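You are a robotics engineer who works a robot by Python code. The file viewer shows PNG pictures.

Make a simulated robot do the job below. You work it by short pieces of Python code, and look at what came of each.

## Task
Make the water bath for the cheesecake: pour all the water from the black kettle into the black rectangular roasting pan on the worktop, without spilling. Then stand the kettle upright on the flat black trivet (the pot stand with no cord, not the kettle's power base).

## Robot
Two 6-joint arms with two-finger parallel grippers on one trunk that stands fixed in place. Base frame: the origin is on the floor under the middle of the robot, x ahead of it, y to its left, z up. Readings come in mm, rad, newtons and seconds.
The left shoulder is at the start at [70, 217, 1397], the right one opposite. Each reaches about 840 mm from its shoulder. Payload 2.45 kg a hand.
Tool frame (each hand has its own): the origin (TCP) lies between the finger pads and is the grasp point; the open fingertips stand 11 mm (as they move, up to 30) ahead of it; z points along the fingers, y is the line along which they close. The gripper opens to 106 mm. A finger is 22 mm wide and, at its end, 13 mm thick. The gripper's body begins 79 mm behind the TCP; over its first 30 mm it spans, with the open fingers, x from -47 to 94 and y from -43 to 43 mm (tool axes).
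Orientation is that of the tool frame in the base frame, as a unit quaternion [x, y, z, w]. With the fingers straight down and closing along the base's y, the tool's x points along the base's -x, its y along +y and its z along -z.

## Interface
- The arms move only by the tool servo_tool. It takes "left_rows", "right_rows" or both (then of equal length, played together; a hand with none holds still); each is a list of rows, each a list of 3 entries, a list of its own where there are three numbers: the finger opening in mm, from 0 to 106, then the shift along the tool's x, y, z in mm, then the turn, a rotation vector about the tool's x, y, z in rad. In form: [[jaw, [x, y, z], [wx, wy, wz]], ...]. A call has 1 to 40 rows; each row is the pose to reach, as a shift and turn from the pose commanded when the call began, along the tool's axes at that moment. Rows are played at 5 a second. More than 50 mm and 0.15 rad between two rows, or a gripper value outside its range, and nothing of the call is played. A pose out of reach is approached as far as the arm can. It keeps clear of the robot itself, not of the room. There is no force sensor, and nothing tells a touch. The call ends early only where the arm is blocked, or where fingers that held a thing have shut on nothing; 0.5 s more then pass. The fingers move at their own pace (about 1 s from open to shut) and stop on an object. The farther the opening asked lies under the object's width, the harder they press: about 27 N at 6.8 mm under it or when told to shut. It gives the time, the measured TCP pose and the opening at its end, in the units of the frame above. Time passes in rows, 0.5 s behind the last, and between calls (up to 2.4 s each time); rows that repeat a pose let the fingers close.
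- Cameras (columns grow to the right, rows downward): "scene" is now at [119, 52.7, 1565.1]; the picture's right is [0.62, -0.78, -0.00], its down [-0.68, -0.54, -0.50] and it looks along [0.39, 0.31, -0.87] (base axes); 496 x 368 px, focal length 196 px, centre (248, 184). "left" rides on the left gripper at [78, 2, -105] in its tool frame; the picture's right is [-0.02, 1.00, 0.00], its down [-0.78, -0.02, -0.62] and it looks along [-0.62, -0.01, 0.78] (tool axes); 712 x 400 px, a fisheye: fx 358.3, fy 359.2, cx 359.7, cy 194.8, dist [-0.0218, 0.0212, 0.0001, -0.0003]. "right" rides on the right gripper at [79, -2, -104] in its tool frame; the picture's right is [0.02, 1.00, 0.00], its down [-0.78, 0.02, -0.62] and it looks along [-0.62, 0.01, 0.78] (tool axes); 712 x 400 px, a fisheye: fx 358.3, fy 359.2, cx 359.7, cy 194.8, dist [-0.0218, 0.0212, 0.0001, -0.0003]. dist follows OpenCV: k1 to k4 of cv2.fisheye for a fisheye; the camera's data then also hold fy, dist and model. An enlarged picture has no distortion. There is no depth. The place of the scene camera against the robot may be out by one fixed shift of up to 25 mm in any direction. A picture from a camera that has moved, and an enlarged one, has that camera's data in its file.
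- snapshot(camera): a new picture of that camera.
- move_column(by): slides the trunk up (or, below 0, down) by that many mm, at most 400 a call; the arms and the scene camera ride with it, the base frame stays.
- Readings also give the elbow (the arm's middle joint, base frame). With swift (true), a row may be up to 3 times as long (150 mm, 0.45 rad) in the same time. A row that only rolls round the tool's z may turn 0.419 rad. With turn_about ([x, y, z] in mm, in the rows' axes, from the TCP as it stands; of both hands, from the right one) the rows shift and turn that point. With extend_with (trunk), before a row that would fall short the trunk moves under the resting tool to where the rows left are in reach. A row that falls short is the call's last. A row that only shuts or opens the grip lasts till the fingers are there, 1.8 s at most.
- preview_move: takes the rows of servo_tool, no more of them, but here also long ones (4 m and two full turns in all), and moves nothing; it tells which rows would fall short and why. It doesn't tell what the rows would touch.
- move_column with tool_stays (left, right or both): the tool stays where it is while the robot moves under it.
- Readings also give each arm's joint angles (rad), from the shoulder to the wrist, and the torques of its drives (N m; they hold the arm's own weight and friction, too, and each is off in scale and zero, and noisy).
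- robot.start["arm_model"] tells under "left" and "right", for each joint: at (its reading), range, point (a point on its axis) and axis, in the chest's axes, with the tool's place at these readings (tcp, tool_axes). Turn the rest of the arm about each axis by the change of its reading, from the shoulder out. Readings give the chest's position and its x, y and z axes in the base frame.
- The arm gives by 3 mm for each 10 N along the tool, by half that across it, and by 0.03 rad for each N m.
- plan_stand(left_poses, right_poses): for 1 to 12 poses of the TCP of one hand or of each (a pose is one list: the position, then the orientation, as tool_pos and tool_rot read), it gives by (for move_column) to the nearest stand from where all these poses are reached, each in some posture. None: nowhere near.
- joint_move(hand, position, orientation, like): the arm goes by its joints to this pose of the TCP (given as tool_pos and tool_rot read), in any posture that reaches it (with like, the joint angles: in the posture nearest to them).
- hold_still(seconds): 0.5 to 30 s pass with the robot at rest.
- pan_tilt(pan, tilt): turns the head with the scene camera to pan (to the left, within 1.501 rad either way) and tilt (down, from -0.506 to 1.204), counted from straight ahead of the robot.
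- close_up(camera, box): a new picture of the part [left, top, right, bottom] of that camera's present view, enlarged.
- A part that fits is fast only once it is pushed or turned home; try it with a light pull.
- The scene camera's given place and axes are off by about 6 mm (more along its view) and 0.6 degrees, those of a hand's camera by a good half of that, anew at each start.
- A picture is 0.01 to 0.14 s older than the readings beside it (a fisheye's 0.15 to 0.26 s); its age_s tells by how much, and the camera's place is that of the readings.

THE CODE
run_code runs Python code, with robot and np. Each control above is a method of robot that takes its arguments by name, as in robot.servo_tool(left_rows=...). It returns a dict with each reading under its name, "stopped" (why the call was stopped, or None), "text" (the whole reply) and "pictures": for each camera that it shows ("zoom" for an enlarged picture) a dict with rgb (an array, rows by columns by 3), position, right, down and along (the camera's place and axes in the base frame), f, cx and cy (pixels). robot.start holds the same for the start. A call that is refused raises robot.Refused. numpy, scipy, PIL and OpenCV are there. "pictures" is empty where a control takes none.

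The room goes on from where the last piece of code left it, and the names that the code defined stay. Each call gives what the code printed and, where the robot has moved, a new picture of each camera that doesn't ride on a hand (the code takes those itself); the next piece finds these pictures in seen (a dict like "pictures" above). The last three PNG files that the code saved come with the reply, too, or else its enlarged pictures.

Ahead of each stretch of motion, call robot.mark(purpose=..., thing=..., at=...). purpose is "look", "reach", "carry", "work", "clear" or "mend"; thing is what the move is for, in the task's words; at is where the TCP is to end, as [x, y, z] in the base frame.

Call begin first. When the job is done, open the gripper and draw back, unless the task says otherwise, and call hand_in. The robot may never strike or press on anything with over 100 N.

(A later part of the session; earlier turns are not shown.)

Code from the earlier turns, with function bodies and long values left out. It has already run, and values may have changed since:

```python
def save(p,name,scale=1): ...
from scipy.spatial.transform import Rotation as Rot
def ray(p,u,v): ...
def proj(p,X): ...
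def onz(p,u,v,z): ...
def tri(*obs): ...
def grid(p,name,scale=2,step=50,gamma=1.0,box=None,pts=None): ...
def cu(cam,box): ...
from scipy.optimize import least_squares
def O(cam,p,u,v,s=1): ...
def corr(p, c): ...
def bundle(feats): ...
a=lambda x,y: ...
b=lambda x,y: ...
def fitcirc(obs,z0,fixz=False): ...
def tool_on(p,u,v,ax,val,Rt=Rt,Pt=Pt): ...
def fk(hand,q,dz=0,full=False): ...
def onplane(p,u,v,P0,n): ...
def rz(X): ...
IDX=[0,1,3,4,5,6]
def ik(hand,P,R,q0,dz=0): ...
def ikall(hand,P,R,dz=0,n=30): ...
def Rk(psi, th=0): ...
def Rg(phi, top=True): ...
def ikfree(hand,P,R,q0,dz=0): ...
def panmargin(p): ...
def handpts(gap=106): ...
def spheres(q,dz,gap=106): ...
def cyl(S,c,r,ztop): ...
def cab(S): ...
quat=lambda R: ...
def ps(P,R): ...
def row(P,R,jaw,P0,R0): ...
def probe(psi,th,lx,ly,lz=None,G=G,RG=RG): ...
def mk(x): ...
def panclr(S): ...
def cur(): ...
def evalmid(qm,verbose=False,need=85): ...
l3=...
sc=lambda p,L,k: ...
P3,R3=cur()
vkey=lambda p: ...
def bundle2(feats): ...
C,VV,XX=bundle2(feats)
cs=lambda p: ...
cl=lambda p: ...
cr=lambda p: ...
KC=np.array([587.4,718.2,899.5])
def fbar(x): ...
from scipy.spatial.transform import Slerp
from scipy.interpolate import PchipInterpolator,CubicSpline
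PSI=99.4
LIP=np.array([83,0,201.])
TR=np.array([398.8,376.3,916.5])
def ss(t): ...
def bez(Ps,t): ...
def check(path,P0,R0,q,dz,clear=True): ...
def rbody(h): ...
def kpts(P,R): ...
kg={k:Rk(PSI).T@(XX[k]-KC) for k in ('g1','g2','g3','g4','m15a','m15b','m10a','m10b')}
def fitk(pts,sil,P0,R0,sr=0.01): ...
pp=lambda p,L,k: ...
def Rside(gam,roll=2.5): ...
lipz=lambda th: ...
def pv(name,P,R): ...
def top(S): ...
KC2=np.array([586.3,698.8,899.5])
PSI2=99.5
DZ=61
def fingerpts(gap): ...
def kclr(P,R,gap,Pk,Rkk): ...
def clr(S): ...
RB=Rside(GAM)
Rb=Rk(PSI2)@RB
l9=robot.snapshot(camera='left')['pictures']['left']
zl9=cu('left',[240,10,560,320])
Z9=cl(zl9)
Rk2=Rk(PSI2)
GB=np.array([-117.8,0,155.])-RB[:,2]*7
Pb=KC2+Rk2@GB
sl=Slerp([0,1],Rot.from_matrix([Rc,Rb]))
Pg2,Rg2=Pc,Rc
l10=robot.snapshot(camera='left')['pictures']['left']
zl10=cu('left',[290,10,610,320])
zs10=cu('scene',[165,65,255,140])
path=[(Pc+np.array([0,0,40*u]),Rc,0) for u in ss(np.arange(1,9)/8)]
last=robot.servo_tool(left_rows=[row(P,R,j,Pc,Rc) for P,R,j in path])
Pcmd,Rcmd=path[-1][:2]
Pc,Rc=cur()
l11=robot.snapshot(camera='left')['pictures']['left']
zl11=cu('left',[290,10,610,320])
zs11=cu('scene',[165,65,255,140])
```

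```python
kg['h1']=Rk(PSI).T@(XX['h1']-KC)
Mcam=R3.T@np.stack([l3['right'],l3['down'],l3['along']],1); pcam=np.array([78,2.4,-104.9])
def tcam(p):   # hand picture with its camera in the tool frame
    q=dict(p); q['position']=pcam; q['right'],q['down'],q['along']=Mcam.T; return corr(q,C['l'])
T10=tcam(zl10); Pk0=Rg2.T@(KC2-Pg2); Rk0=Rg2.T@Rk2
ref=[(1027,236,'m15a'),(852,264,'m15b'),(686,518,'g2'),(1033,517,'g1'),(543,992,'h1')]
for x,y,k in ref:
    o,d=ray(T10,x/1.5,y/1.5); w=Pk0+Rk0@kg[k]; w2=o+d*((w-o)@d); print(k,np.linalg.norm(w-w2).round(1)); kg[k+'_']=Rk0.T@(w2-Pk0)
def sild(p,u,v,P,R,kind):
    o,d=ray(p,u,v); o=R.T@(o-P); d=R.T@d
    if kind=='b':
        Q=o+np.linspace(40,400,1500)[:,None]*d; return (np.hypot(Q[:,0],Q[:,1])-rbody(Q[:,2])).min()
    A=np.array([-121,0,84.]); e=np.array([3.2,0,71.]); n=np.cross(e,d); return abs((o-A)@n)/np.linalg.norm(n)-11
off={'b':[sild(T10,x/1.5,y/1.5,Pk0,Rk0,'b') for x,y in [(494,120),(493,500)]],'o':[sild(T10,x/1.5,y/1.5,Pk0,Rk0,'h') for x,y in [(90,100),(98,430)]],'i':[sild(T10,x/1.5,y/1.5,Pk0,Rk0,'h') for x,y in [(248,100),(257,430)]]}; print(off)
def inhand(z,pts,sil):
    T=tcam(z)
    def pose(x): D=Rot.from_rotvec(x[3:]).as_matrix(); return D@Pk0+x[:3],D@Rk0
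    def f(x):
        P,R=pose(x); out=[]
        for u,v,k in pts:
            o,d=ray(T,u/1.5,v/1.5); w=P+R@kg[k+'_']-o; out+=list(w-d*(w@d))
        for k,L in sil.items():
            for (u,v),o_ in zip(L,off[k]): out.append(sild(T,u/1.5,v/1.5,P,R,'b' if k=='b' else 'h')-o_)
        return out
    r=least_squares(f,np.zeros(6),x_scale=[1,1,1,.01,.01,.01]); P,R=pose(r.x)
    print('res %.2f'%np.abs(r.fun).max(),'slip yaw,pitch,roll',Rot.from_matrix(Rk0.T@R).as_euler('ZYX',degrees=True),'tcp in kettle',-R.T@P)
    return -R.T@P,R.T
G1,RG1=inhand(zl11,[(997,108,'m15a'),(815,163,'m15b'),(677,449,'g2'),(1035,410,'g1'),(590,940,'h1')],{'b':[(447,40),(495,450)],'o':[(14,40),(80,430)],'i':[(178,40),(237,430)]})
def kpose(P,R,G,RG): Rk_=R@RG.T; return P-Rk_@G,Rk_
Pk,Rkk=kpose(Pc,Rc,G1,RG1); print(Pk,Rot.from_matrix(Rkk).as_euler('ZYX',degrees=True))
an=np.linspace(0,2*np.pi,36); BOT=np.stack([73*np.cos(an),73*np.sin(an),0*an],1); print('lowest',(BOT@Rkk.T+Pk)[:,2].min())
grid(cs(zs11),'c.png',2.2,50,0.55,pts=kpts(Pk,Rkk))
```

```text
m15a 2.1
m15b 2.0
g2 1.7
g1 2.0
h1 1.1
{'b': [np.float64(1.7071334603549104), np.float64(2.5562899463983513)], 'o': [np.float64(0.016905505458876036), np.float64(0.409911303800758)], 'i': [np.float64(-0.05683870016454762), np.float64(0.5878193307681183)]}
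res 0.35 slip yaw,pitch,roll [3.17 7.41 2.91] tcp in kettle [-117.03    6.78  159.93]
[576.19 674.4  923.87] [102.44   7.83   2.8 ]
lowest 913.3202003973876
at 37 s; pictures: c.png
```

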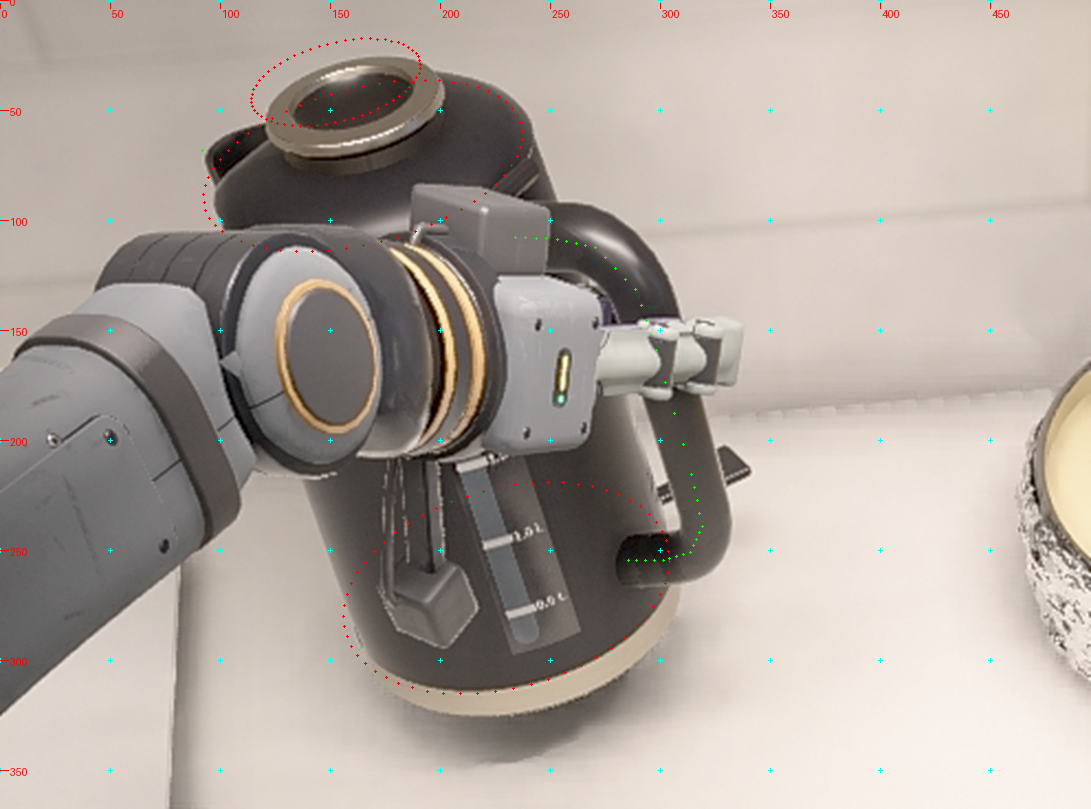

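```python
G0=np.array([-117.5,6.5,160.]); RG0=Rk0.T
KS=np.array([[rbody(h)*np.cos(t),rbody(h)*np.sin(t),h] for h in np.linspace(0,212,14) for t in np.linspace(0,2*np.pi,24,endpoint=False)]+[[85,0,201],[76,0,180],[32,0,237],[-75,-95,26],[-55,-110,26]])
def kettleclr(P,R,Gs):
    out=[]
    for G_,RG_ in Gs:
        Pk,Rk_=kpose(P,R,G_,RG_); S=np.c_[KS@Rk_.T+Pk,np.zeros(len(KS))]
        out.append([top(S),cyl(S,TR,89,917),cyl(S,(824,433),115,975),panclr(S)])
    return np.min(out,0).round()
lipzf=PchipInterpolator([0,20,30,45,60,75,88,100,125],[1205,1192,1176,1138,1092,1044,1010,1003,1003])
psif=PchipInterpolator([0,30,60,90,120],[12,15,24,34,43])
def pourpose(th,lip=(628,58)):
    R=Rk(float(psif(th)),th); return np.array([lip[0],lip[1],float(lipzf(th))])+R@(G0-LIP),R@RG0
def show(path,P0,R0,q,Gs,every=1):
    for i,(P,R,j) in enumerate(path):
        qq,e=ik('left',P,R,q,DZ); S,_,_,pts=spheres(qq,DZ,25)
        Pk,Rk_=kpose(P,R,*Gs[0])
        if i%every==every-1 or i==len(path)-1: print(i+1,P.round(),'st %.0f %.2f'%(np.linalg.norm(P-P0),Rot.from_matrix(R0.T@R).magnitude()),qq[IDX],'dq %.2f e %.0f'%(np.abs(qq-q).max(),e),'lip',(Pk+Rk_@LIP).round(),'tilt %.0f'%np.degrees(np.arccos(Rk_[2,2])),kettleclr(P,R,Gs),round(cab(S)))
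        q,P0,R0=qq,P,R
    return q
P0,R0=Pcmd,Rcmd
Pe,Re=pourpose(30)
psi0_=Rot.from_matrix(R0@RG0.T).as_euler('ZYX',degrees=True); print(psi0_,Pe)
N=38; path=[]
for i in range(1,N+1):
    t=i/N; u=ss(t)
    P=bez([P0,P0+[-25,-130,75],Pe+[30,170,-20],Pe],u)
    path.append((P,Rk(psi0_[0]+(15-psi0_[0])*ss(t),30*ss(t)**2)@RG0,0))
Gs=[(G1,RG1),(G0,RG0)]
q=show(path,P0,R0,np.array(last['left_joint angles']),Gs,2)
rows=[row(P,R,j,P0,R0) for P,R,j in path]
print(robot.preview_move(left_rows=rows)['text'])
pp_=[(*pourpose(th),0) for th in range(36,121,6)]
show(pp_,Pe,Re,q,Gs[::-1])
print(robot.preview_move(left_rows=rows[1::2]+[row(P,R,j,P0,R0) for P,R,j in pp_])['text'])
```

```text
[99.5  0.   0. ] [ 438.79   14.03 1240.74]
2 [ 599.  580. 1100.] st 3 0.01 [ 0.09  0.89  1.22  1.2  -0.45 -0.3 ] dq 0.01 e 0 lip [ 565.  781. 1115.] tilt 8 [ 16. 182. 119. 344.] 126
4 [ 597.  570. 1105.] st 6 0.02 [ 0.07  0.91  1.25  1.24 -0.45 -0.32] dq 0.02 e 0 lip [ 570.  772. 1120.] tilt 8 [ 21. 176. 110. 336.] 125
6 [ 593.  555. 1113.] st 10 0.03 [ 0.02  0.95  1.31  1.3  -0.46 -0.34] dq 0.03 e 0 lip [ 577.  758. 1127.] tilt 8 [ 28. 166.  95. 321.] 122
8 [ 588.  533. 1123.] st 13 0.04 [-0.04  1.    1.39  1.38 -0.46 -0.37] dq 0.04 e 0 lip [ 586.  737. 1136.] tilt 8 [ 37. 151.  77. 299.] 121
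10 [ 580.  505. 1134.] st 17 0.04 [-0.11  1.06  1.48  1.49 -0.44 -0.41] dq 0.06 e 0 lip [ 595.  708. 1146.] tilt 9 [ 47. 134.  59. 269.] 118
12 [ 570.  471. 1147.] st 20 0.05 [-0.19  1.15  1.58  1.62 -0.42 -0.47] dq 0.07 e 0 lip [ 605.  672. 1155.] tilt 10 [ 57. 114.  45. 233.] 118
14 [ 558.  431. 1160.] st 23 0.05 [-0.28  1.25  1.68  1.8  -0.38 -0.56] dq 0.09 e 0 lip [ 613.  627. 1164.] tilt 11 [ 67.  98.  51. 189.] 119
16 [ 544.  386. 1172.] st 25 0.06 [-0.37  1.38  1.78  2.04 -0.33 -0.7 ] dq 0.13 e 0 lip [ 621.  575. 1171.] tilt 12 [ 75.  92.  54. 141.] 118
18 [ 529.  338. 1184.] st 26 0.06 [-0.42  1.47  1.88  2.24 -0.31 -0.84] dq 0.06 e 0 lip [ 627.  517. 1176.] tilt 14 [82. 92. 60. 93.] 119
20 [ 513.  289. 1196.] st 27 0.06 [-0.33  1.35  1.96  1.99 -0.47 -0.65] dq 0.14 e 0 lip [ 631.  455. 1179.] tilt 16 [88. 91. 80. 56.] 125
22 [ 498.  239. 1206.] st 26 0.06 [-0.2   1.14  2.02  1.77 -0.71 -0.52] dq 0.12 e 0 lip [ 633.  390. 1180.] tilt 19 [ 91.  93. 114.  41.] 128
24 [ 483.  192. 1215.] st 25 0.06 [-0.09  0.91  2.06  1.62 -0.97 -0.45] dq 0.13 e 0 lip [ 633.  325. 1178.] tilt 22 [ 94. 101. 159.  28.] 133
26 [ 471.  148. 1222.] st 23 0.06 [ 0.01  0.67  2.07  1.5  -1.22 -0.42] dq 0.12 e 0 lip [ 632.  264. 1175.] tilt 25 [ 95. 118. 206.  28.] 140
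28 [ 460.  109. 1228.] st 20 0.05 [ 0.08  0.46  2.07  1.41 -1.44 -0.39] dq 0.11 e 0 lip [ 629.  207. 1170.] tilt 28 [ 96. 142. 250.  29.] 147
30 [ 452.   76. 1233.] st 16 0.05 [ 0.14  0.27  2.04  1.32 -1.61 -0.39] dq 0.09 e 0 lip [ 626.  158. 1165.] tilt 31 [ 96. 168. 288.  29.] 153
32 [ 446.   49. 1236.] st 13 0.04 [ 0.18  0.13  2.01  1.26 -1.74 -0.39] dq 0.06 e 0 lip [ 622.  118. 1160.] tilt 34 [ 96. 192. 316.  29.] 159
34 [ 442.   30. 1239.] st 9 0.03 [ 0.21  0.04  1.98  1.21 -1.82 -0.39] dq 0.04 e 0 lip [ 619.   89. 1155.] tilt 36 [ 96. 210. 336.  29.] 163
36 [ 440.   18. 1240.] st 5 0.02 [ 0.23 -0.02  1.95  1.18 -1.87 -0.39] dq 0.02 e 0 lip [ 617.   70. 1152.] tilt 37 [ 96. 221. 349.  29.] 166
38 [ 439.   14. 1241.] st 1 0.00 [ 0.24 -0.04  1.94  1.18 -1.89 -0.39] dq 0.00 e 0 lip [ 616.   64. 1151.] tilt 38 [ 96. 225. 354.  29.] 167
every row is in reach
1 [ 447.   12. 1247.] st 11 0.11 [ 0.28 -0.03  1.88  1.22 -1.88 -0.29] dq 0.10 e 0 lip [ 628.   58. 1162.] tilt 36 [ 98. 233. 350.  31.] 159
2 [ 458.   10. 1250.] st 11 0.11 [ 0.31 -0.03  1.82  1.26 -1.86 -0.21] dq 0.08 e 0 lip [ 628.   58. 1146.] tilt 42 [101. 242. 345.  32.] 154
3 [ 471.    8. 1251.] st 13 0.11 [ 0.34 -0.02  1.75  1.3  -1.83 -0.14] dq 0.07 e 0 lip [ 628.   58. 1129.] tilt 48 [101. 254. 341.  33.] 151
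4 [ 486.    7. 1249.] st 15 0.11 [ 0.37 -0.01  1.68  1.34 -1.79 -0.08] dq 0.08 e 0 lip [ 628.   58. 1111.] tilt 54 [102. 265. 335.  32.] 151
5 [ 501.    9. 1245.] st 16 0.11 [ 0.4   0.01  1.59  1.38 -1.74 -0.03] dq 0.09 e 0 lip [ 628.   58. 1092.] tilt 60 [106. 274. 328.  34.] 153
6 [ 518.   12. 1239.] st 18 0.11 [ 0.43  0.02  1.49  1.43 -1.7   0.01] dq 0.10 e 0 lip [ 628.   58. 1072.] tilt 66 [110. 281. 319.  39.] 160
7 [ 536.   16. 1231.] st 20 0.11 [ 0.46  0.04  1.38  1.49 -1.66  0.03] dq 0.11 e 0 lip [ 628.   58. 1053.] tilt 72 [113. 285. 310.  43.] 168
8 [ 554.   23. 1222.] st 21 0.11 [ 0.49  0.05  1.26  1.54 -1.63  0.04] dq 0.12 e 0 lip [ 628.   58. 1035.] tilt 78 [115. 285. 301.  45.] 174
9 [ 572.   31. 1212.] st 22 0.11 [ 0.54  0.07  1.12  1.6  -1.6   0.04] dq 0.14 e 0 lip [ 628.   58. 1017.] tilt 84 [109. 282. 293.  42.] 185
10 [ 590.   40. 1209.] st 21 0.11 [ 0.59  0.08  0.99  1.66 -1.58  0.05] dq 0.13 e 0 lip [ 628.   58. 1008.] tilt 90 [103. 281. 288.  36.] 189
11 [ 608.   52. 1208.] st 21 0.11 [ 0.65  0.1   0.85  1.73 -1.56  0.06] dq 0.14 e 0 lip [ 628.   58. 1004.] tilt 96 [102. 280. 282.  35.] 191
12 [ 625.   64. 1208.] st 21 0.11 [ 0.72  0.11  0.7   1.79 -1.56  0.07] dq 0.15 e 0 lip [ 628.   58. 1003.] tilt 102 [101. 279. 276.  34.] 193
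13 [ 642.   78. 1206.] st 21 0.11 [ 0.81  0.12  0.49  1.85 -1.57  0.05] dq 0.21 e 0 lip [ 628.   58. 1003.] tilt 108 [101. 279. 271.  34.] 196
14 [ 657.   92. 1203.] st 21 0.11 [ 1.04  0.13  0.03  1.89 -1.63 -0.09] dq 0.46 e 8 lip [ 628.   58. 1003.] tilt 114 [101. 278. 265.  34.] 190
15 [ 671.  107. 1197.] st 21 0.11 [ 1.02  0.14  0.03  1.97 -1.63 -0.02] dq 0.08 e 27 lip [ 628.   58. 1003.] tilt 120 [101. 276. 258.  34.] 197
left hand would fall short: row 34 (row 34: the arm is stretched; short by 21.0 mm and 0.105 rad; the last pose is in reach with the trunk moved by -150.0 mm; with extend_with the robot looks for a place from which the rows are in reach)
at 37 s; pictures: scene
```

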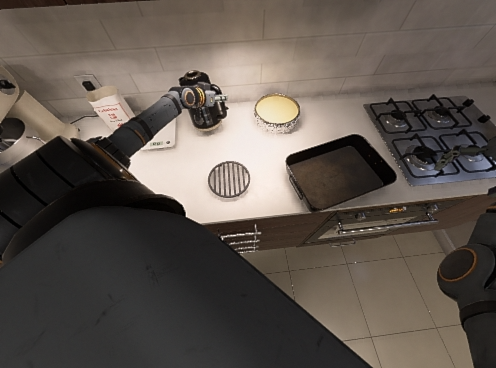

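```python
psif=PchipInterpolator([0,30,60,90,120],[17,19,27,39,54])
def pourpose(th):
    u=ss((th-50)/65); lip=np.array([632,62])+u*np.array([-14,-14])
    R=Rk(float(psif(th)),th); return np.array([lip[0],lip[1],float(lipzf(th))])+R@(G0-LIP),R@RG0
Pe,Re=pourpose(30)
N=38; path=[]
for i in range(1,N+1):
    t=i/N; u=ss(t)
    P=bez([P0,P0+[-15,-150,75],Pe+[65,150,-10],Pe],u)
    path.append((P,Rk(99.5+(19-99.5)*u**1.55,30*u**2)@RG0,0))
q=show(path,P0,R0,np.array(last['left_joint angles']),Gs,2)
rows=[row(P,R,j,P0,R0) for P,R,j in path]
print(robot.preview_move(left_rows=rows)['text'])
pp_=[(*pourpose(th),0) for th in range(36,121,6)]
show(pp_,Pe,Re,q,Gs[::-1])
print(robot.preview_move(left_rows=rows[1::2]+[row(P,R,j,P0,R0) for P,R,j in pp_])['text'])
```

```text
2 [ 599.  579. 1100.] st 3 0.00 [ 0.09  0.89  1.22  1.16 -0.44 -0.26] dq 0.03 e 0 lip [ 563.  780. 1115.] tilt 8 [ 16. 181. 120. 343.] 127
4 [ 598.  568. 1105.] st 7 0.00 [ 0.06  0.9   1.28  1.1  -0.44 -0.17] dq 0.05 e 0 lip [ 563.  769. 1120.] tilt 8 [ 21. 172. 111. 333.] 127
6 [ 595.  551. 1113.] st 11 0.01 [ 0.01  0.93  1.37  1.03 -0.45 -0.06] dq 0.06 e 0 lip [ 564.  752. 1127.] tilt 8 [ 28. 159.  98. 315.] 129
8 [ 592.  527. 1123.] st 14 0.02 [-0.04  0.96  1.47  0.96 -0.45  0.06] dq 0.06 e 0 lip [ 566.  729. 1136.] tilt 8 [ 38. 141.  80. 291.] 129
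10 [ 587.  496. 1135.] st 18 0.02 [-0.1   1.    1.58  0.91 -0.46  0.18] dq 0.06 e 0 lip [ 569.  699. 1146.] tilt 9 [ 48. 121.  62. 260.] 131
12 [ 580.  458. 1148.] st 21 0.03 [-0.16  1.05  1.7   0.88 -0.46  0.28] dq 0.06 e 0 lip [ 574.  662. 1157.] tilt 10 [ 59. 103.  48. 221.] 134
14 [ 571.  416. 1162.] st 23 0.04 [-0.22  1.11  1.82  0.87 -0.46  0.34] dq 0.06 e 0 lip [ 581.  620. 1166.] tilt 11 [ 69.  90.  48. 177.] 137
16 [ 560.  369. 1175.] st 25 0.05 [-0.25  1.14  1.92  0.91 -0.47  0.35] dq 0.05 e 0 lip [ 589.  571. 1174.] tilt 12 [ 78.  88.  61. 130.] 142
18 [ 548.  319. 1188.] st 27 0.06 [-0.24  1.12  2.02  0.99 -0.52  0.28] dq 0.05 e 0 lip [ 598.  517. 1180.] tilt 14 [86. 89. 66. 86.] 144
20 [ 535.  269. 1200.] st 27 0.06 [-0.2   1.03  2.09  1.09 -0.62  0.14] dq 0.07 e 0 lip [ 607.  459. 1183.] tilt 16 [92. 91. 82. 61.] 148
22 [ 521.  219. 1210.] st 26 0.07 [-0.13  0.87  2.13  1.16 -0.79 -0.01] dq 0.09 e 0 lip [ 616.  398. 1184.] tilt 19 [ 96.  95. 113.  50.] 153
24 [ 507.  172. 1219.] st 24 0.07 [-0.06  0.68  2.16  1.18 -1.   -0.12] dq 0.11 e 0 lip [ 623.  336. 1182.] tilt 22 [ 98. 108. 154.  33.] 158
26 [ 493.  129. 1226.] st 22 0.07 [ 0.01  0.49  2.15  1.18 -1.21 -0.2 ] dq 0.11 e 0 lip [ 628.  275. 1179.] tilt 25 [ 99. 130. 201.  32.] 163
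28 [ 480.   92. 1232.] st 19 0.07 [ 0.07  0.31  2.13  1.17 -1.41 -0.27] dq 0.09 e 0 lip [ 630.  218. 1173.] tilt 28 [ 99. 156. 246.  32.] 166
30 [ 469.   61. 1235.] st 16 0.06 [ 0.12  0.16  2.09  1.15 -1.57 -0.31] dq 0.08 e 0 lip [ 629.  167. 1167.] tilt 31 [ 99. 181. 285.  32.] 169
32 [ 459.   37. 1238.] st 12 0.05 [ 0.16  0.05  2.05  1.13 -1.69 -0.34] dq 0.06 e 0 lip [ 627.  125. 1161.] tilt 34 [ 98. 203. 310.  31.] 172
34 [ 452.   19. 1240.] st 9 0.04 [ 0.2  -0.02  2.    1.11 -1.78 -0.36] dq 0.04 e 0 lip [ 623.   94. 1156.] tilt 36 [ 97. 219. 331.  30.] 174
36 [ 448.    9. 1240.] st 5 0.02 [ 0.21 -0.07  1.97  1.1  -1.84 -0.37] dq 0.02 e 0 lip [ 620.   74. 1153.] tilt 37 [ 96. 230. 345.  29.] 175
38 [ 446.    5. 1241.] st 1 0.00 [ 0.22 -0.09  1.96  1.1  -1.85 -0.37] dq 0.00 e 0 lip [ 619.   67. 1151.] tilt 38 [ 96. 233. 350.  29.] 176
every row is in reach
1 [ 455.    5. 1247.] st 10 0.11 [ 0.26 -0.06  1.91  1.16 -1.84 -0.27] dq 0.10 e 0 lip [ 632.   62. 1162.] tilt 36 [ 98. 241. 346.  31.] 166
2 [ 465.    4. 1250.] st 11 0.11 [ 0.3  -0.05  1.84  1.21 -1.82 -0.19] dq 0.08 e 0 lip [ 632.   62. 1146.] tilt 42 [101. 250. 341.  32.] 159
3 [ 478.    3. 1251.] st 13 0.11 [ 0.33 -0.03  1.77  1.26 -1.78 -0.12] dq 0.07 e 0 lip [ 632.   62. 1129.] tilt 48 [100. 261. 337.  33.] 155
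4 [ 492.    4. 1249.] st 14 0.11 [ 0.35 -0.02  1.69  1.31 -1.74 -0.06] dq 0.08 e 0 lip [ 632.   62. 1111.] tilt 54 [102. 271. 331.  32.] 154
5 [ 507.    5. 1245.] st 16 0.11 [ 0.38 -0.    1.61  1.36 -1.7  -0.01] dq 0.08 e 0 lip [ 631.   61. 1092.] tilt 60 [105. 281. 324.  34.] 157
6 [ 523.    8. 1239.] st 17 0.11 [ 0.4   0.01  1.52  1.41 -1.65  0.03] dq 0.09 e 0 lip [ 630.   60. 1072.] tilt 66 [110. 288. 318.  41.] 164
7 [ 539.   11. 1231.] st 18 0.11 [ 0.42  0.03  1.43  1.46 -1.61  0.05] dq 0.09 e 0 lip [ 628.   58. 1053.] tilt 72 [114. 292. 311.  46.] 174
8 [ 555.   16. 1222.] st 19 0.11 [ 0.45  0.04  1.33  1.52 -1.56  0.07] dq 0.10 e 0 lip [ 626.   56. 1035.] tilt 78 [116. 291. 306.  48.] 183
9 [ 571.   23. 1212.] st 20 0.11 [ 0.47  0.05  1.23  1.58 -1.51  0.08] dq 0.10 e 0 lip [ 625.   55. 1017.] tilt 84 [109. 287. 301.  42.] 195
10 [ 587.   32. 1209.] st 18 0.11 [ 0.49  0.07  1.15  1.65 -1.47  0.11] dq 0.08 e 0 lip [ 623.   53. 1008.] tilt 90 [103. 284. 295.  36.] 203
11 [ 602.   43. 1208.] st 19 0.12 [ 0.51  0.08  1.07  1.72 -1.43  0.14] dq 0.07 e 0 lip [ 621.   51. 1004.] tilt 96 [102. 282. 290.  35.] 208
12 [ 616.   55. 1208.] st 19 0.12 [ 0.53  0.1   1.01  1.8  -1.39  0.16] dq 0.08 e 0 lip [ 619.   49. 1003.] tilt 102 [101. 281. 285.  34.] 212
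13 [ 629.   70. 1206.] st 20 0.12 [ 0.54  0.11  0.95  1.88 -1.35  0.19] dq 0.08 e 0 lip [ 618.   48. 1003.] tilt 108 [101. 281. 280.  34.] 219
14 [ 641.   86. 1203.] st 21 0.12 [ 0.54  0.13  0.9   1.96 -1.31  0.2 ] dq 0.09 e 0 lip [ 618.   48. 1003.] tilt 114 [101. 278. 276.  34.] 229
15 [ 651.  104. 1197.] st 21 0.12 [ 0.55  0.14  0.84  2.06 -1.28  0.21] dq 0.09 e 0 lip [ 618.   48. 1003.] tilt 120 [101. 273. 271.  34.] 237
every row is in reach
at 37 s; pictures: scene
```

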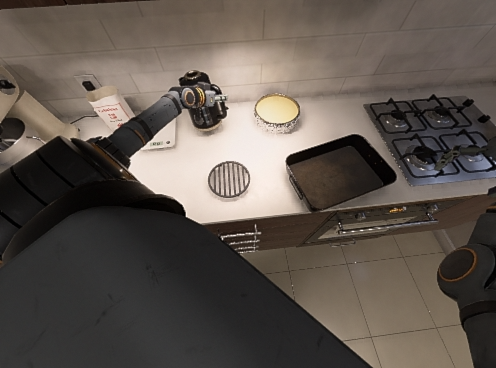

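```python
robot.mark(purpose='carry',thing='black kettle',at=Pe.tolist())
last=robot.servo_tool(left_rows=rows); print(last['text'])
Pcmd,Rcmd=Pe,Re
Pc,Rc=cur(); print('dev',Pc-Pcmd,np.degrees(Rot.from_matrix(Rcmd.T@Rc).as_rotvec()))
Pk,Rkk=kpose(Pc,Rc,G1,RG1)
zl12=cu('left',[290,10,610,320]); grid(cl(zl12),'a.png',1.5,50,0.5)
zr12=cu('right',[400,0,712,260]); grid(cr(zr12),'b.png',1.3,0,0.6,pts=kpts(Pk,Rkk))
zs12=cu('scene',[260,95,430,240]); grid(cs(zs12),'c.png',2,0,0.55,pts=kpts(Pk,Rkk))
```

```text
time: 45.8
left_tool_pos: [445.0, 3.6, 1239.0]
left_tool_rot: [0.377, 0.764, -0.468, 0.236]
left_finger_gap: 24.9
left_joint angles: [0.199, -0.105, 0.0, 1.995, 1.075, -1.866, -0.374]
left_joint torques: [15.17, -4.74, 0.05, 9.62, 3.09, 2.21, -0.26]
left_elbow: [158.7, 187.6, 1174.5]
right_tool_pos: [642.9, -217.3, 1213.7]
right_tool_rot: [0.0, 1.0, 0.0, -0.002]
right_finger_gap: 106.1
right_joint angles: [0.981, 0.0, 0.0, 1.044, -0.002, -2.023, 0.0]
right_joint torques: [16.0, 1.96, 0.59, 8.55, 0.13, 0.07, -0.07]
right_elbow: [333.9, -216.8, 1318.0]
left joints allow a turn about the tool's z of: [2.618, -3.316]
trunk travel left (down, up): [-932.0, 8.0]
chest position: [6.8, 0.5, 1459.1]
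chest axes: [[1.0, 0.0, -0.0049], [0.0, 1.0, 0.0001], [0.0049, -0.0001, 1.0]]
head pan, tilt: [0.67, 1.047]
dev [-1.32 -1.34 -1.74] [-0.26  0.33  0.09]
at 46 s; pictures: scene, a.png, b.png, c.png
```

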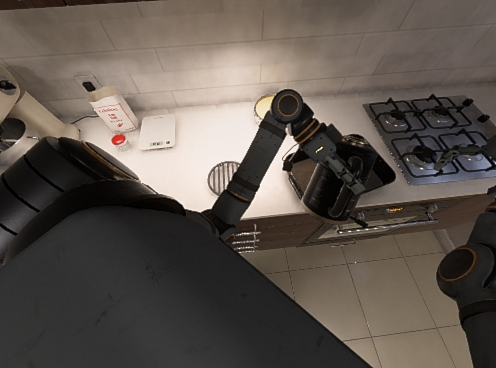

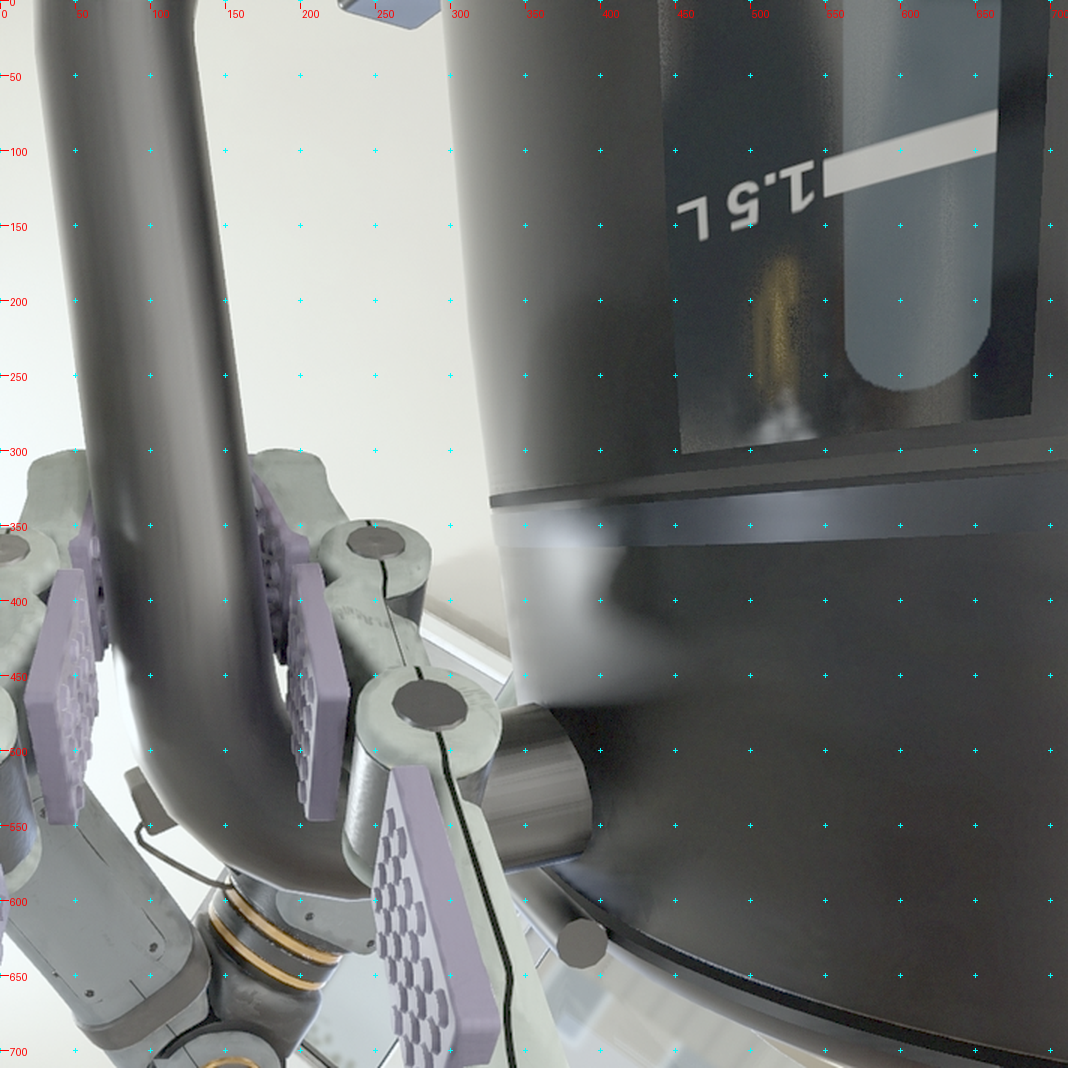

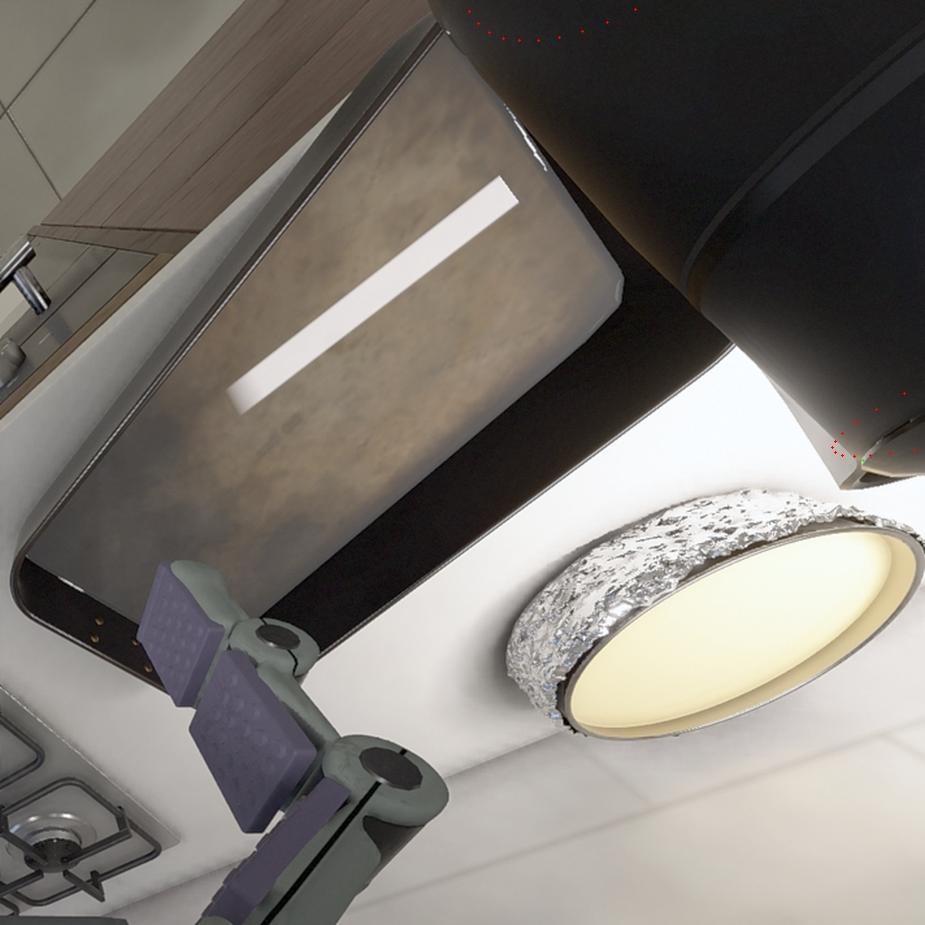

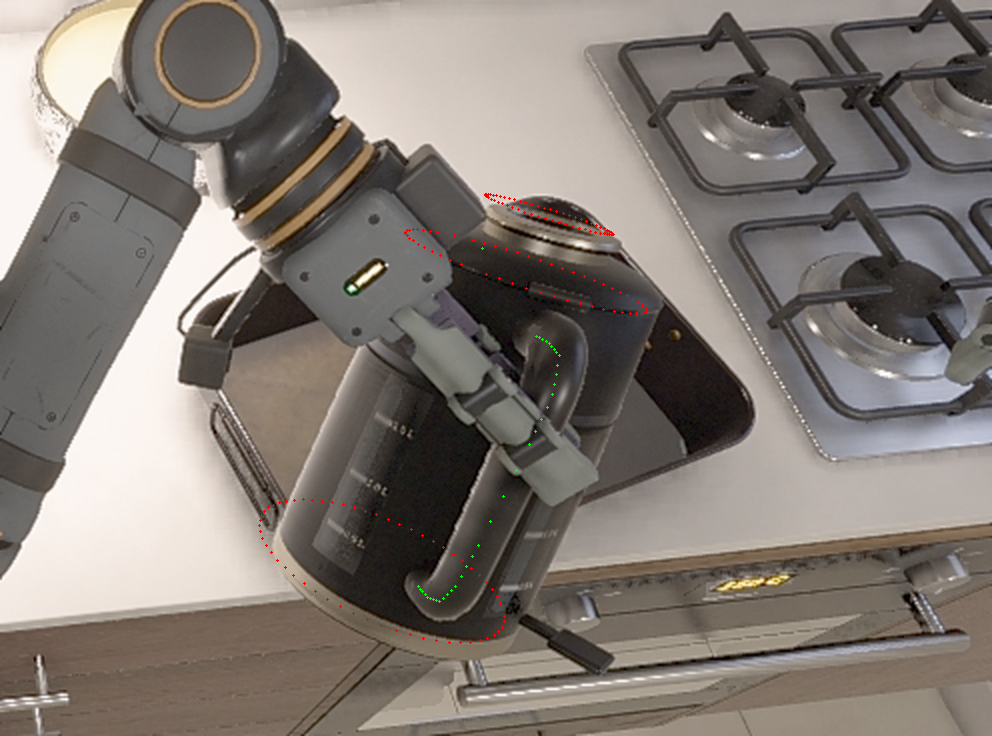

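```python
def pour(ths):
    global Pcmd,Rcmd,last,Pc,Rc
    path=[(*pourpose(th),0) for th in ths]
    last=robot.servo_tool(left_rows=[row(P,R,j,Pcmd,Rcmd) for P,R,j in path])
    Pcmd,Rcmd=path[-1][:2]; Pc,Rc=cur()
    print('t',last['time'],'stopped',last['stopped'],'gap',last['left_finger_gap'],'tq',last['left_joint torques'],'dev',Pc-Pcmd,np.degrees(Rot.from_matrix(Rcmd.T@Rc).as_rotvec()))
def looks():
    global zl_,zr_,zs_
    Pk,Rkk=kpose(Pc,Rc,G1,RG1)
    zr_=cu('right',[400,0,712,260]); grid(cr(zr_),'b.png',1.3,0,0.6)
    zl_=cu('left',[290,10,610,320]); grid(cl(zl_),'a.png',1.5,50,0.5)
    zs_=cu('scene',[260,95,430,240]); grid(cs(zs_),'c.png',2,0,0.55,pts=kpts(Pk,Rkk))
robot.mark(purpose='work',thing='water from the black kettle into the roasting pan',at=pourpose(115)[0].tolist())
prof=PchipInterpolator([-1,0,0.6,3,4.5,8],[30,30,33,52,58,69])
pour(prof(np.arange(1,41)*0.2)); looks()
```

```text
t 54.2 stopped None gap 22.4 tq [18.32, -3.73, 0.11, 9.71, 4.43, 1.64, 0.5] dev [-0.73 -2.09 -1.98] [-0.41 -0.16  0.25]
at 55 s; pictures: scene, b.png, a.png, c.png
```

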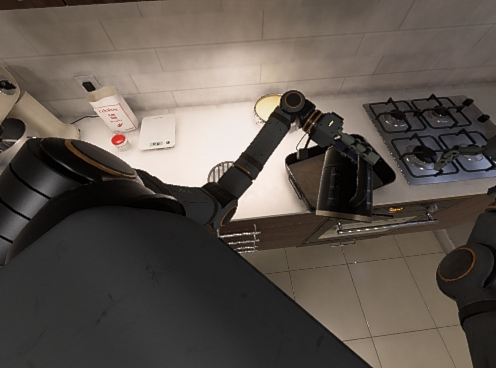

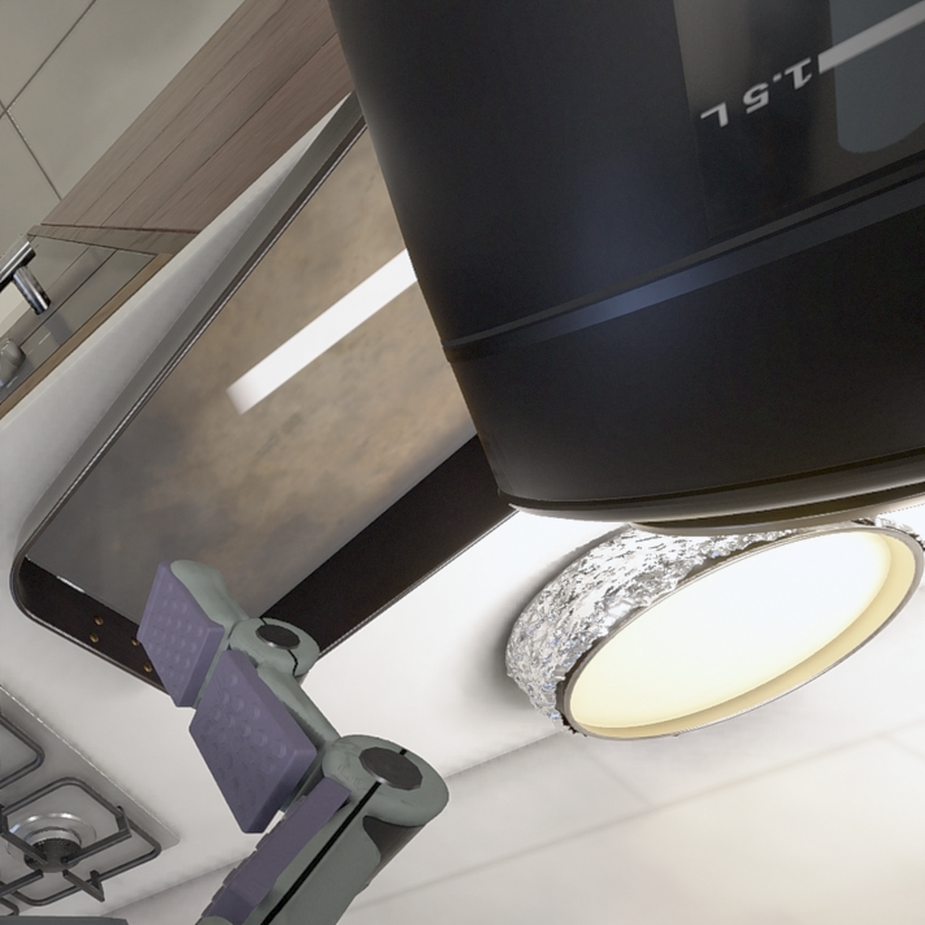

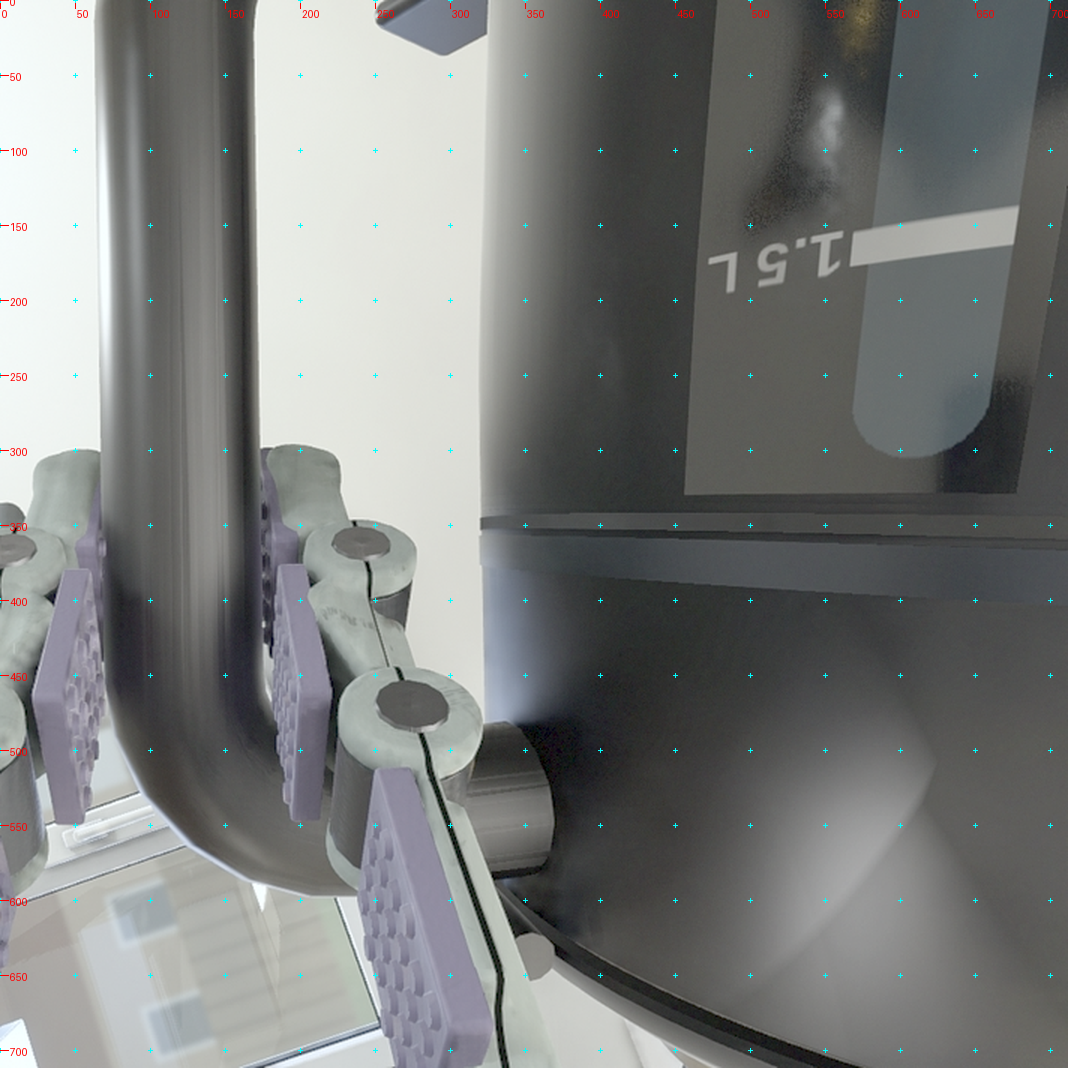

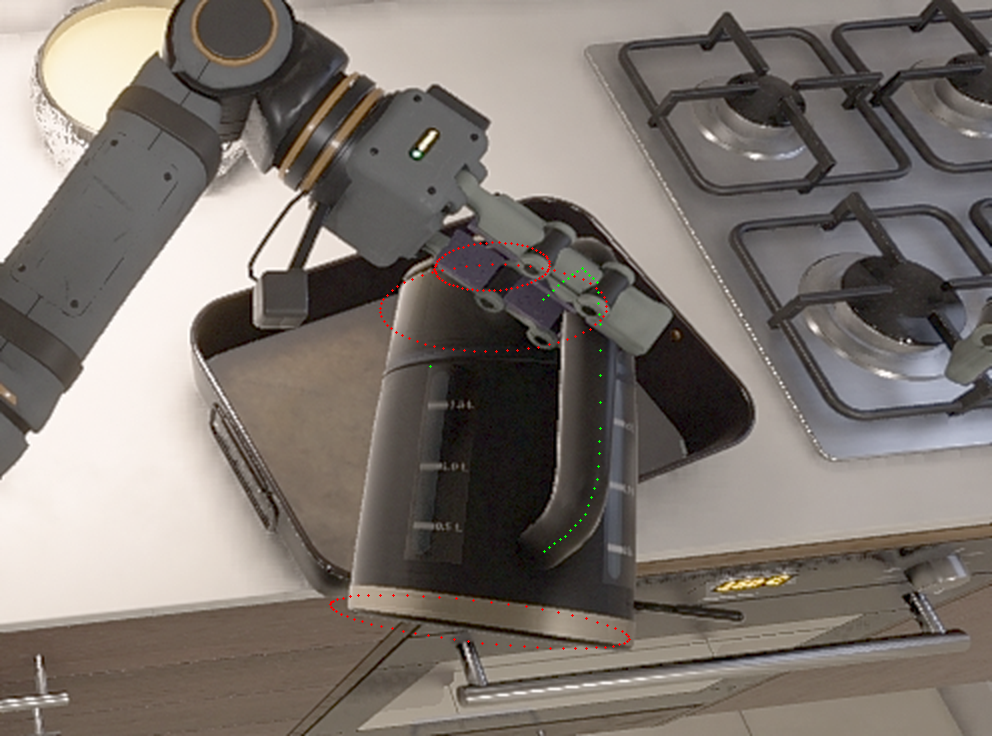

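```python
G2,RG2=inhand(zl_,[(1016,225,'m15a'),(852,249,'m15b'),(684,495,'g2'),(1016,493,'g1'),(532,957,'h1')],{'b':[(487,100),(481,480)],'o':[(96,90),(101,420)],'i':[(254,90),(258,420)]})
Pk,Rkk=kpose(Pc,Rc,G2,RG2); print('lip',Pk+Rkk@LIP,panmargin(Pk+Rkk@LIP),'lateral axis',Rkk[:,1])
assert panmargin(Pk+Rkk@LIP)>90
pour(69+21*np.arange(1,41)/40); looks()
```

```text
res 0.10 slip yaw,pitch,roll [-2.91 -0.74  0.48] tcp in kettle [-116.74    7.75  162.45]
lip [ 634.44   48.04 1063.23] 117.65904759899786 lateral axis [-0.48  0.87 -0.04]
t 63.3 stopped None gap 22.4 tq [19.71, -2.14, 0.12, 9.46, 4.41, 0.35, 0.73] dev [-0.37 -1.07 -1.57] [-0.31 -0.23 -0.12]
at 66 s; pictures: scene, b.png, a.png, c.png
```

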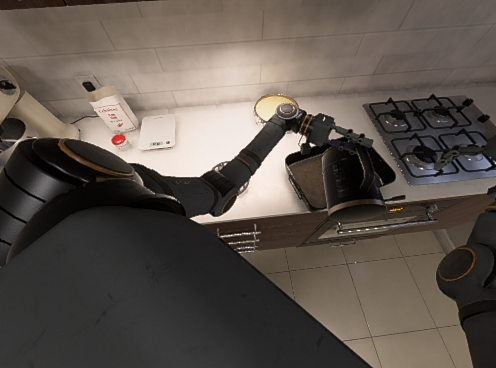

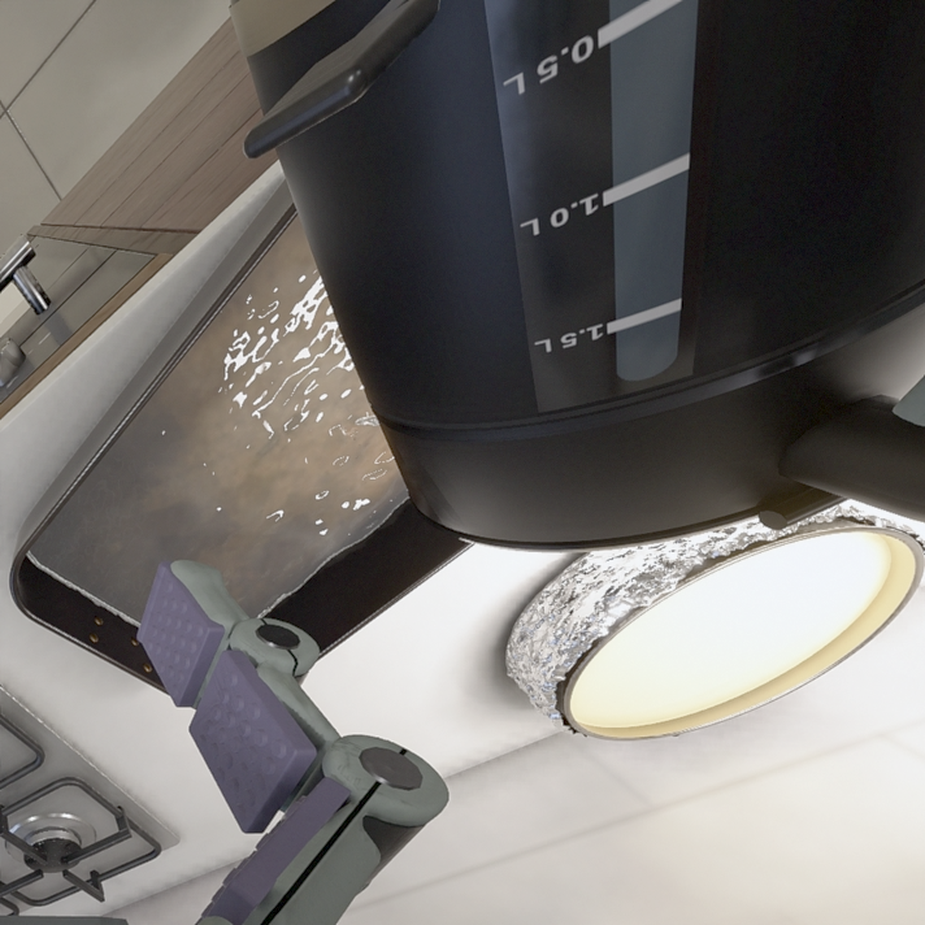

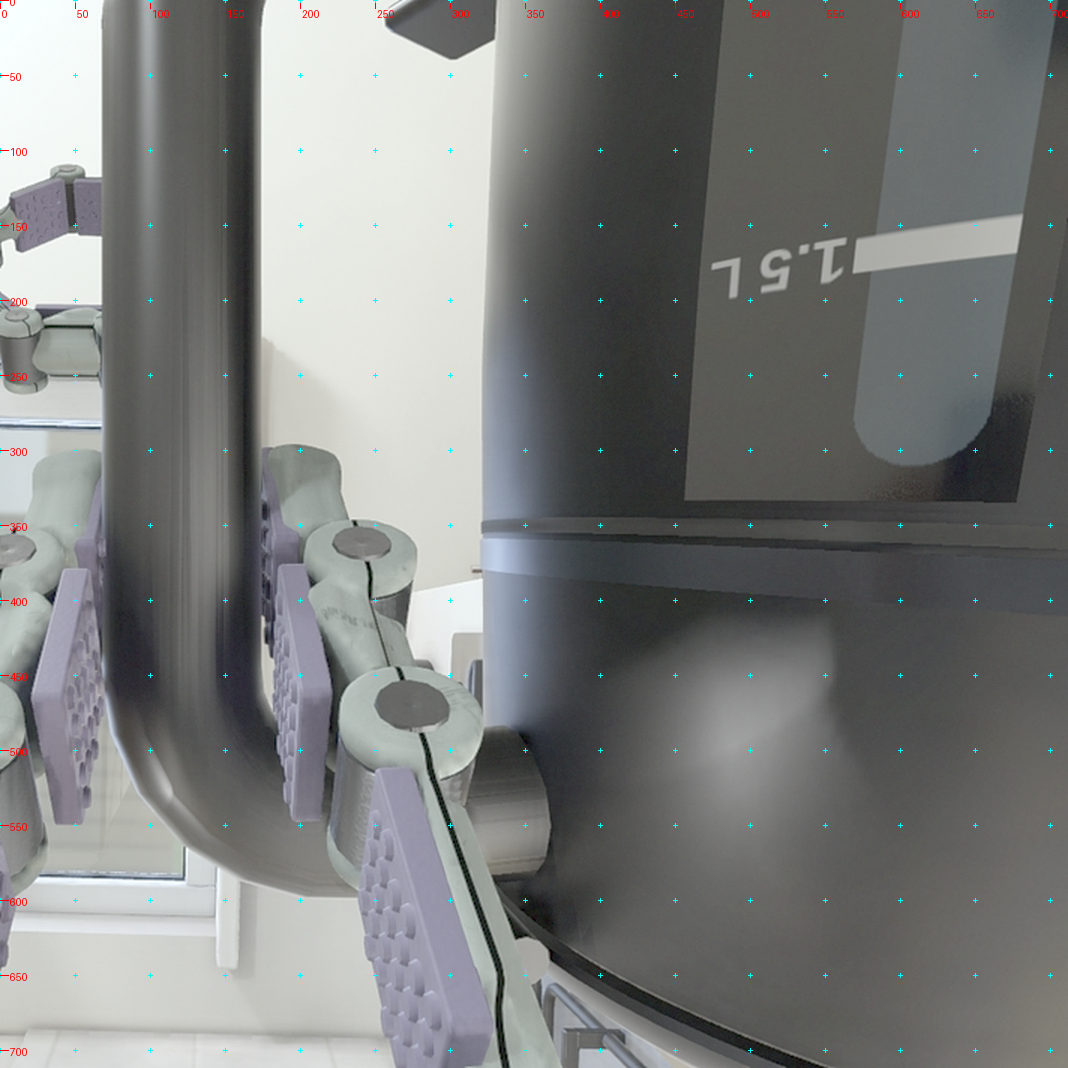

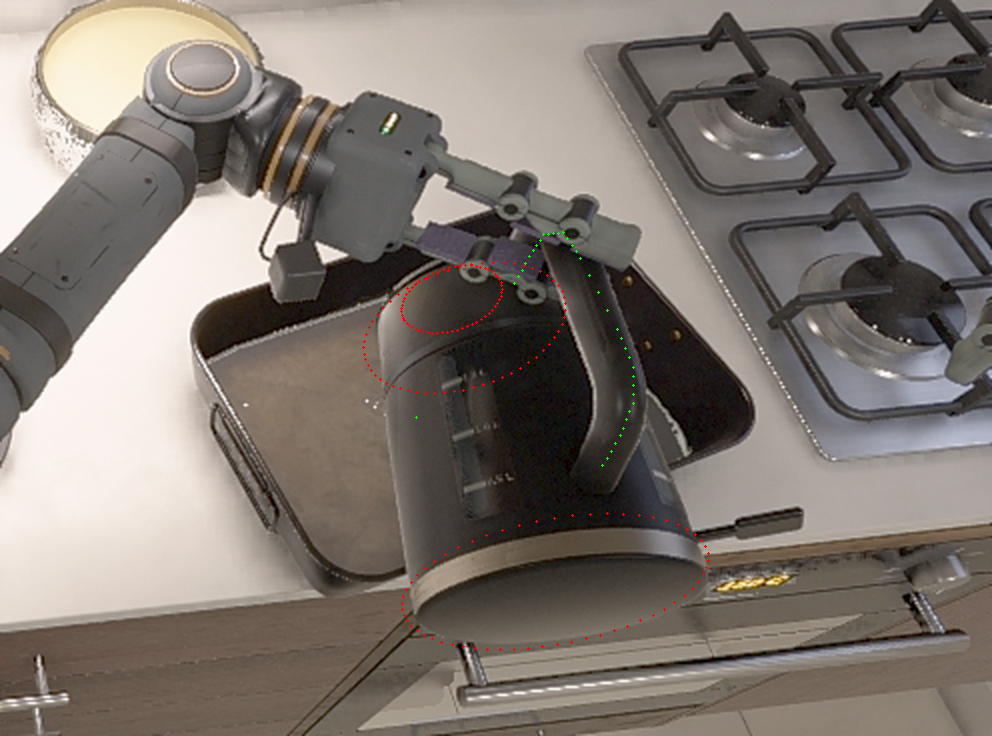

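```python
RP=np.array(last['right_tool_pos']); RR=Rot.from_quat(last['right_tool_rot']).as_matrix()
RH=np.r_[fingerpts(106)[:396]-[0,0,19],fingerpts(106)[396:]]@RR.T+RP
def rclr(P,R):
    Pk,Rk_=kpose(P,R,G2,RG2); return np.linalg.norm((KS@Rk_.T+Pk)[:,None]-RH[None],axis=2).min().round()
cc=[rclr(*pourpose(th)) for th in (90,100,108,116)]; print(cc); assert min(cc)>35
prof=PchipInterpolator([0,3.6,6.2,7,8],[90,100,114,116,116])
pour(prof(np.arange(1,41)*0.2)); looks()
```

```text
[np.float64(91.0), np.float64(52.0), np.float64(35.0), np.float64(50.0)]
Traceback (most recent call last):
  File "code61", line 6, in <module>
    cc=[rclr(*pourpose(th)) for th in (90,100,108,116)]; print(cc); assert min(cc)>35
                                                                           ^^^^^^^^^^
AssertionError
at 66 s; pictures: none, as the robot has not moved
```

```python
def pourpose(th):
    u=ss((th-50)/65); lip=np.array([632,62])+u*np.array([-14,-14])+ss((th-90)/16)*np.array([0,22])
    R=Rk(float(psif(th)),th); return np.array([lip[0],lip[1],float(lipzf(th))])+R@(G0-LIP),R@RG0
cc=[rclr(*pourpose(th)) for th in (90,100,104,108,116)]; print(cc); assert min(cc)>45
prof=PchipInterpolator([0,3.6,6.2,7,8],[90,100,114,116,116])
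pour(prof(np.arange(1,41)*0.2)); looks()
```

```text
[np.float64(91.0), np.float64(59.0), np.float64(55.0), np.float64(56.0), np.float64(70.0)]
t 78.2 stopped None gap 22.4 tq [18.79, 0.25, 0.16, 9.65, 4.0, -0.52, 0.99] dev [-1.44 -0.24 -1.08] [-0.06 -0.09  0.22]
at 79 s; pictures: scene, b.png, a.png, c.png
```

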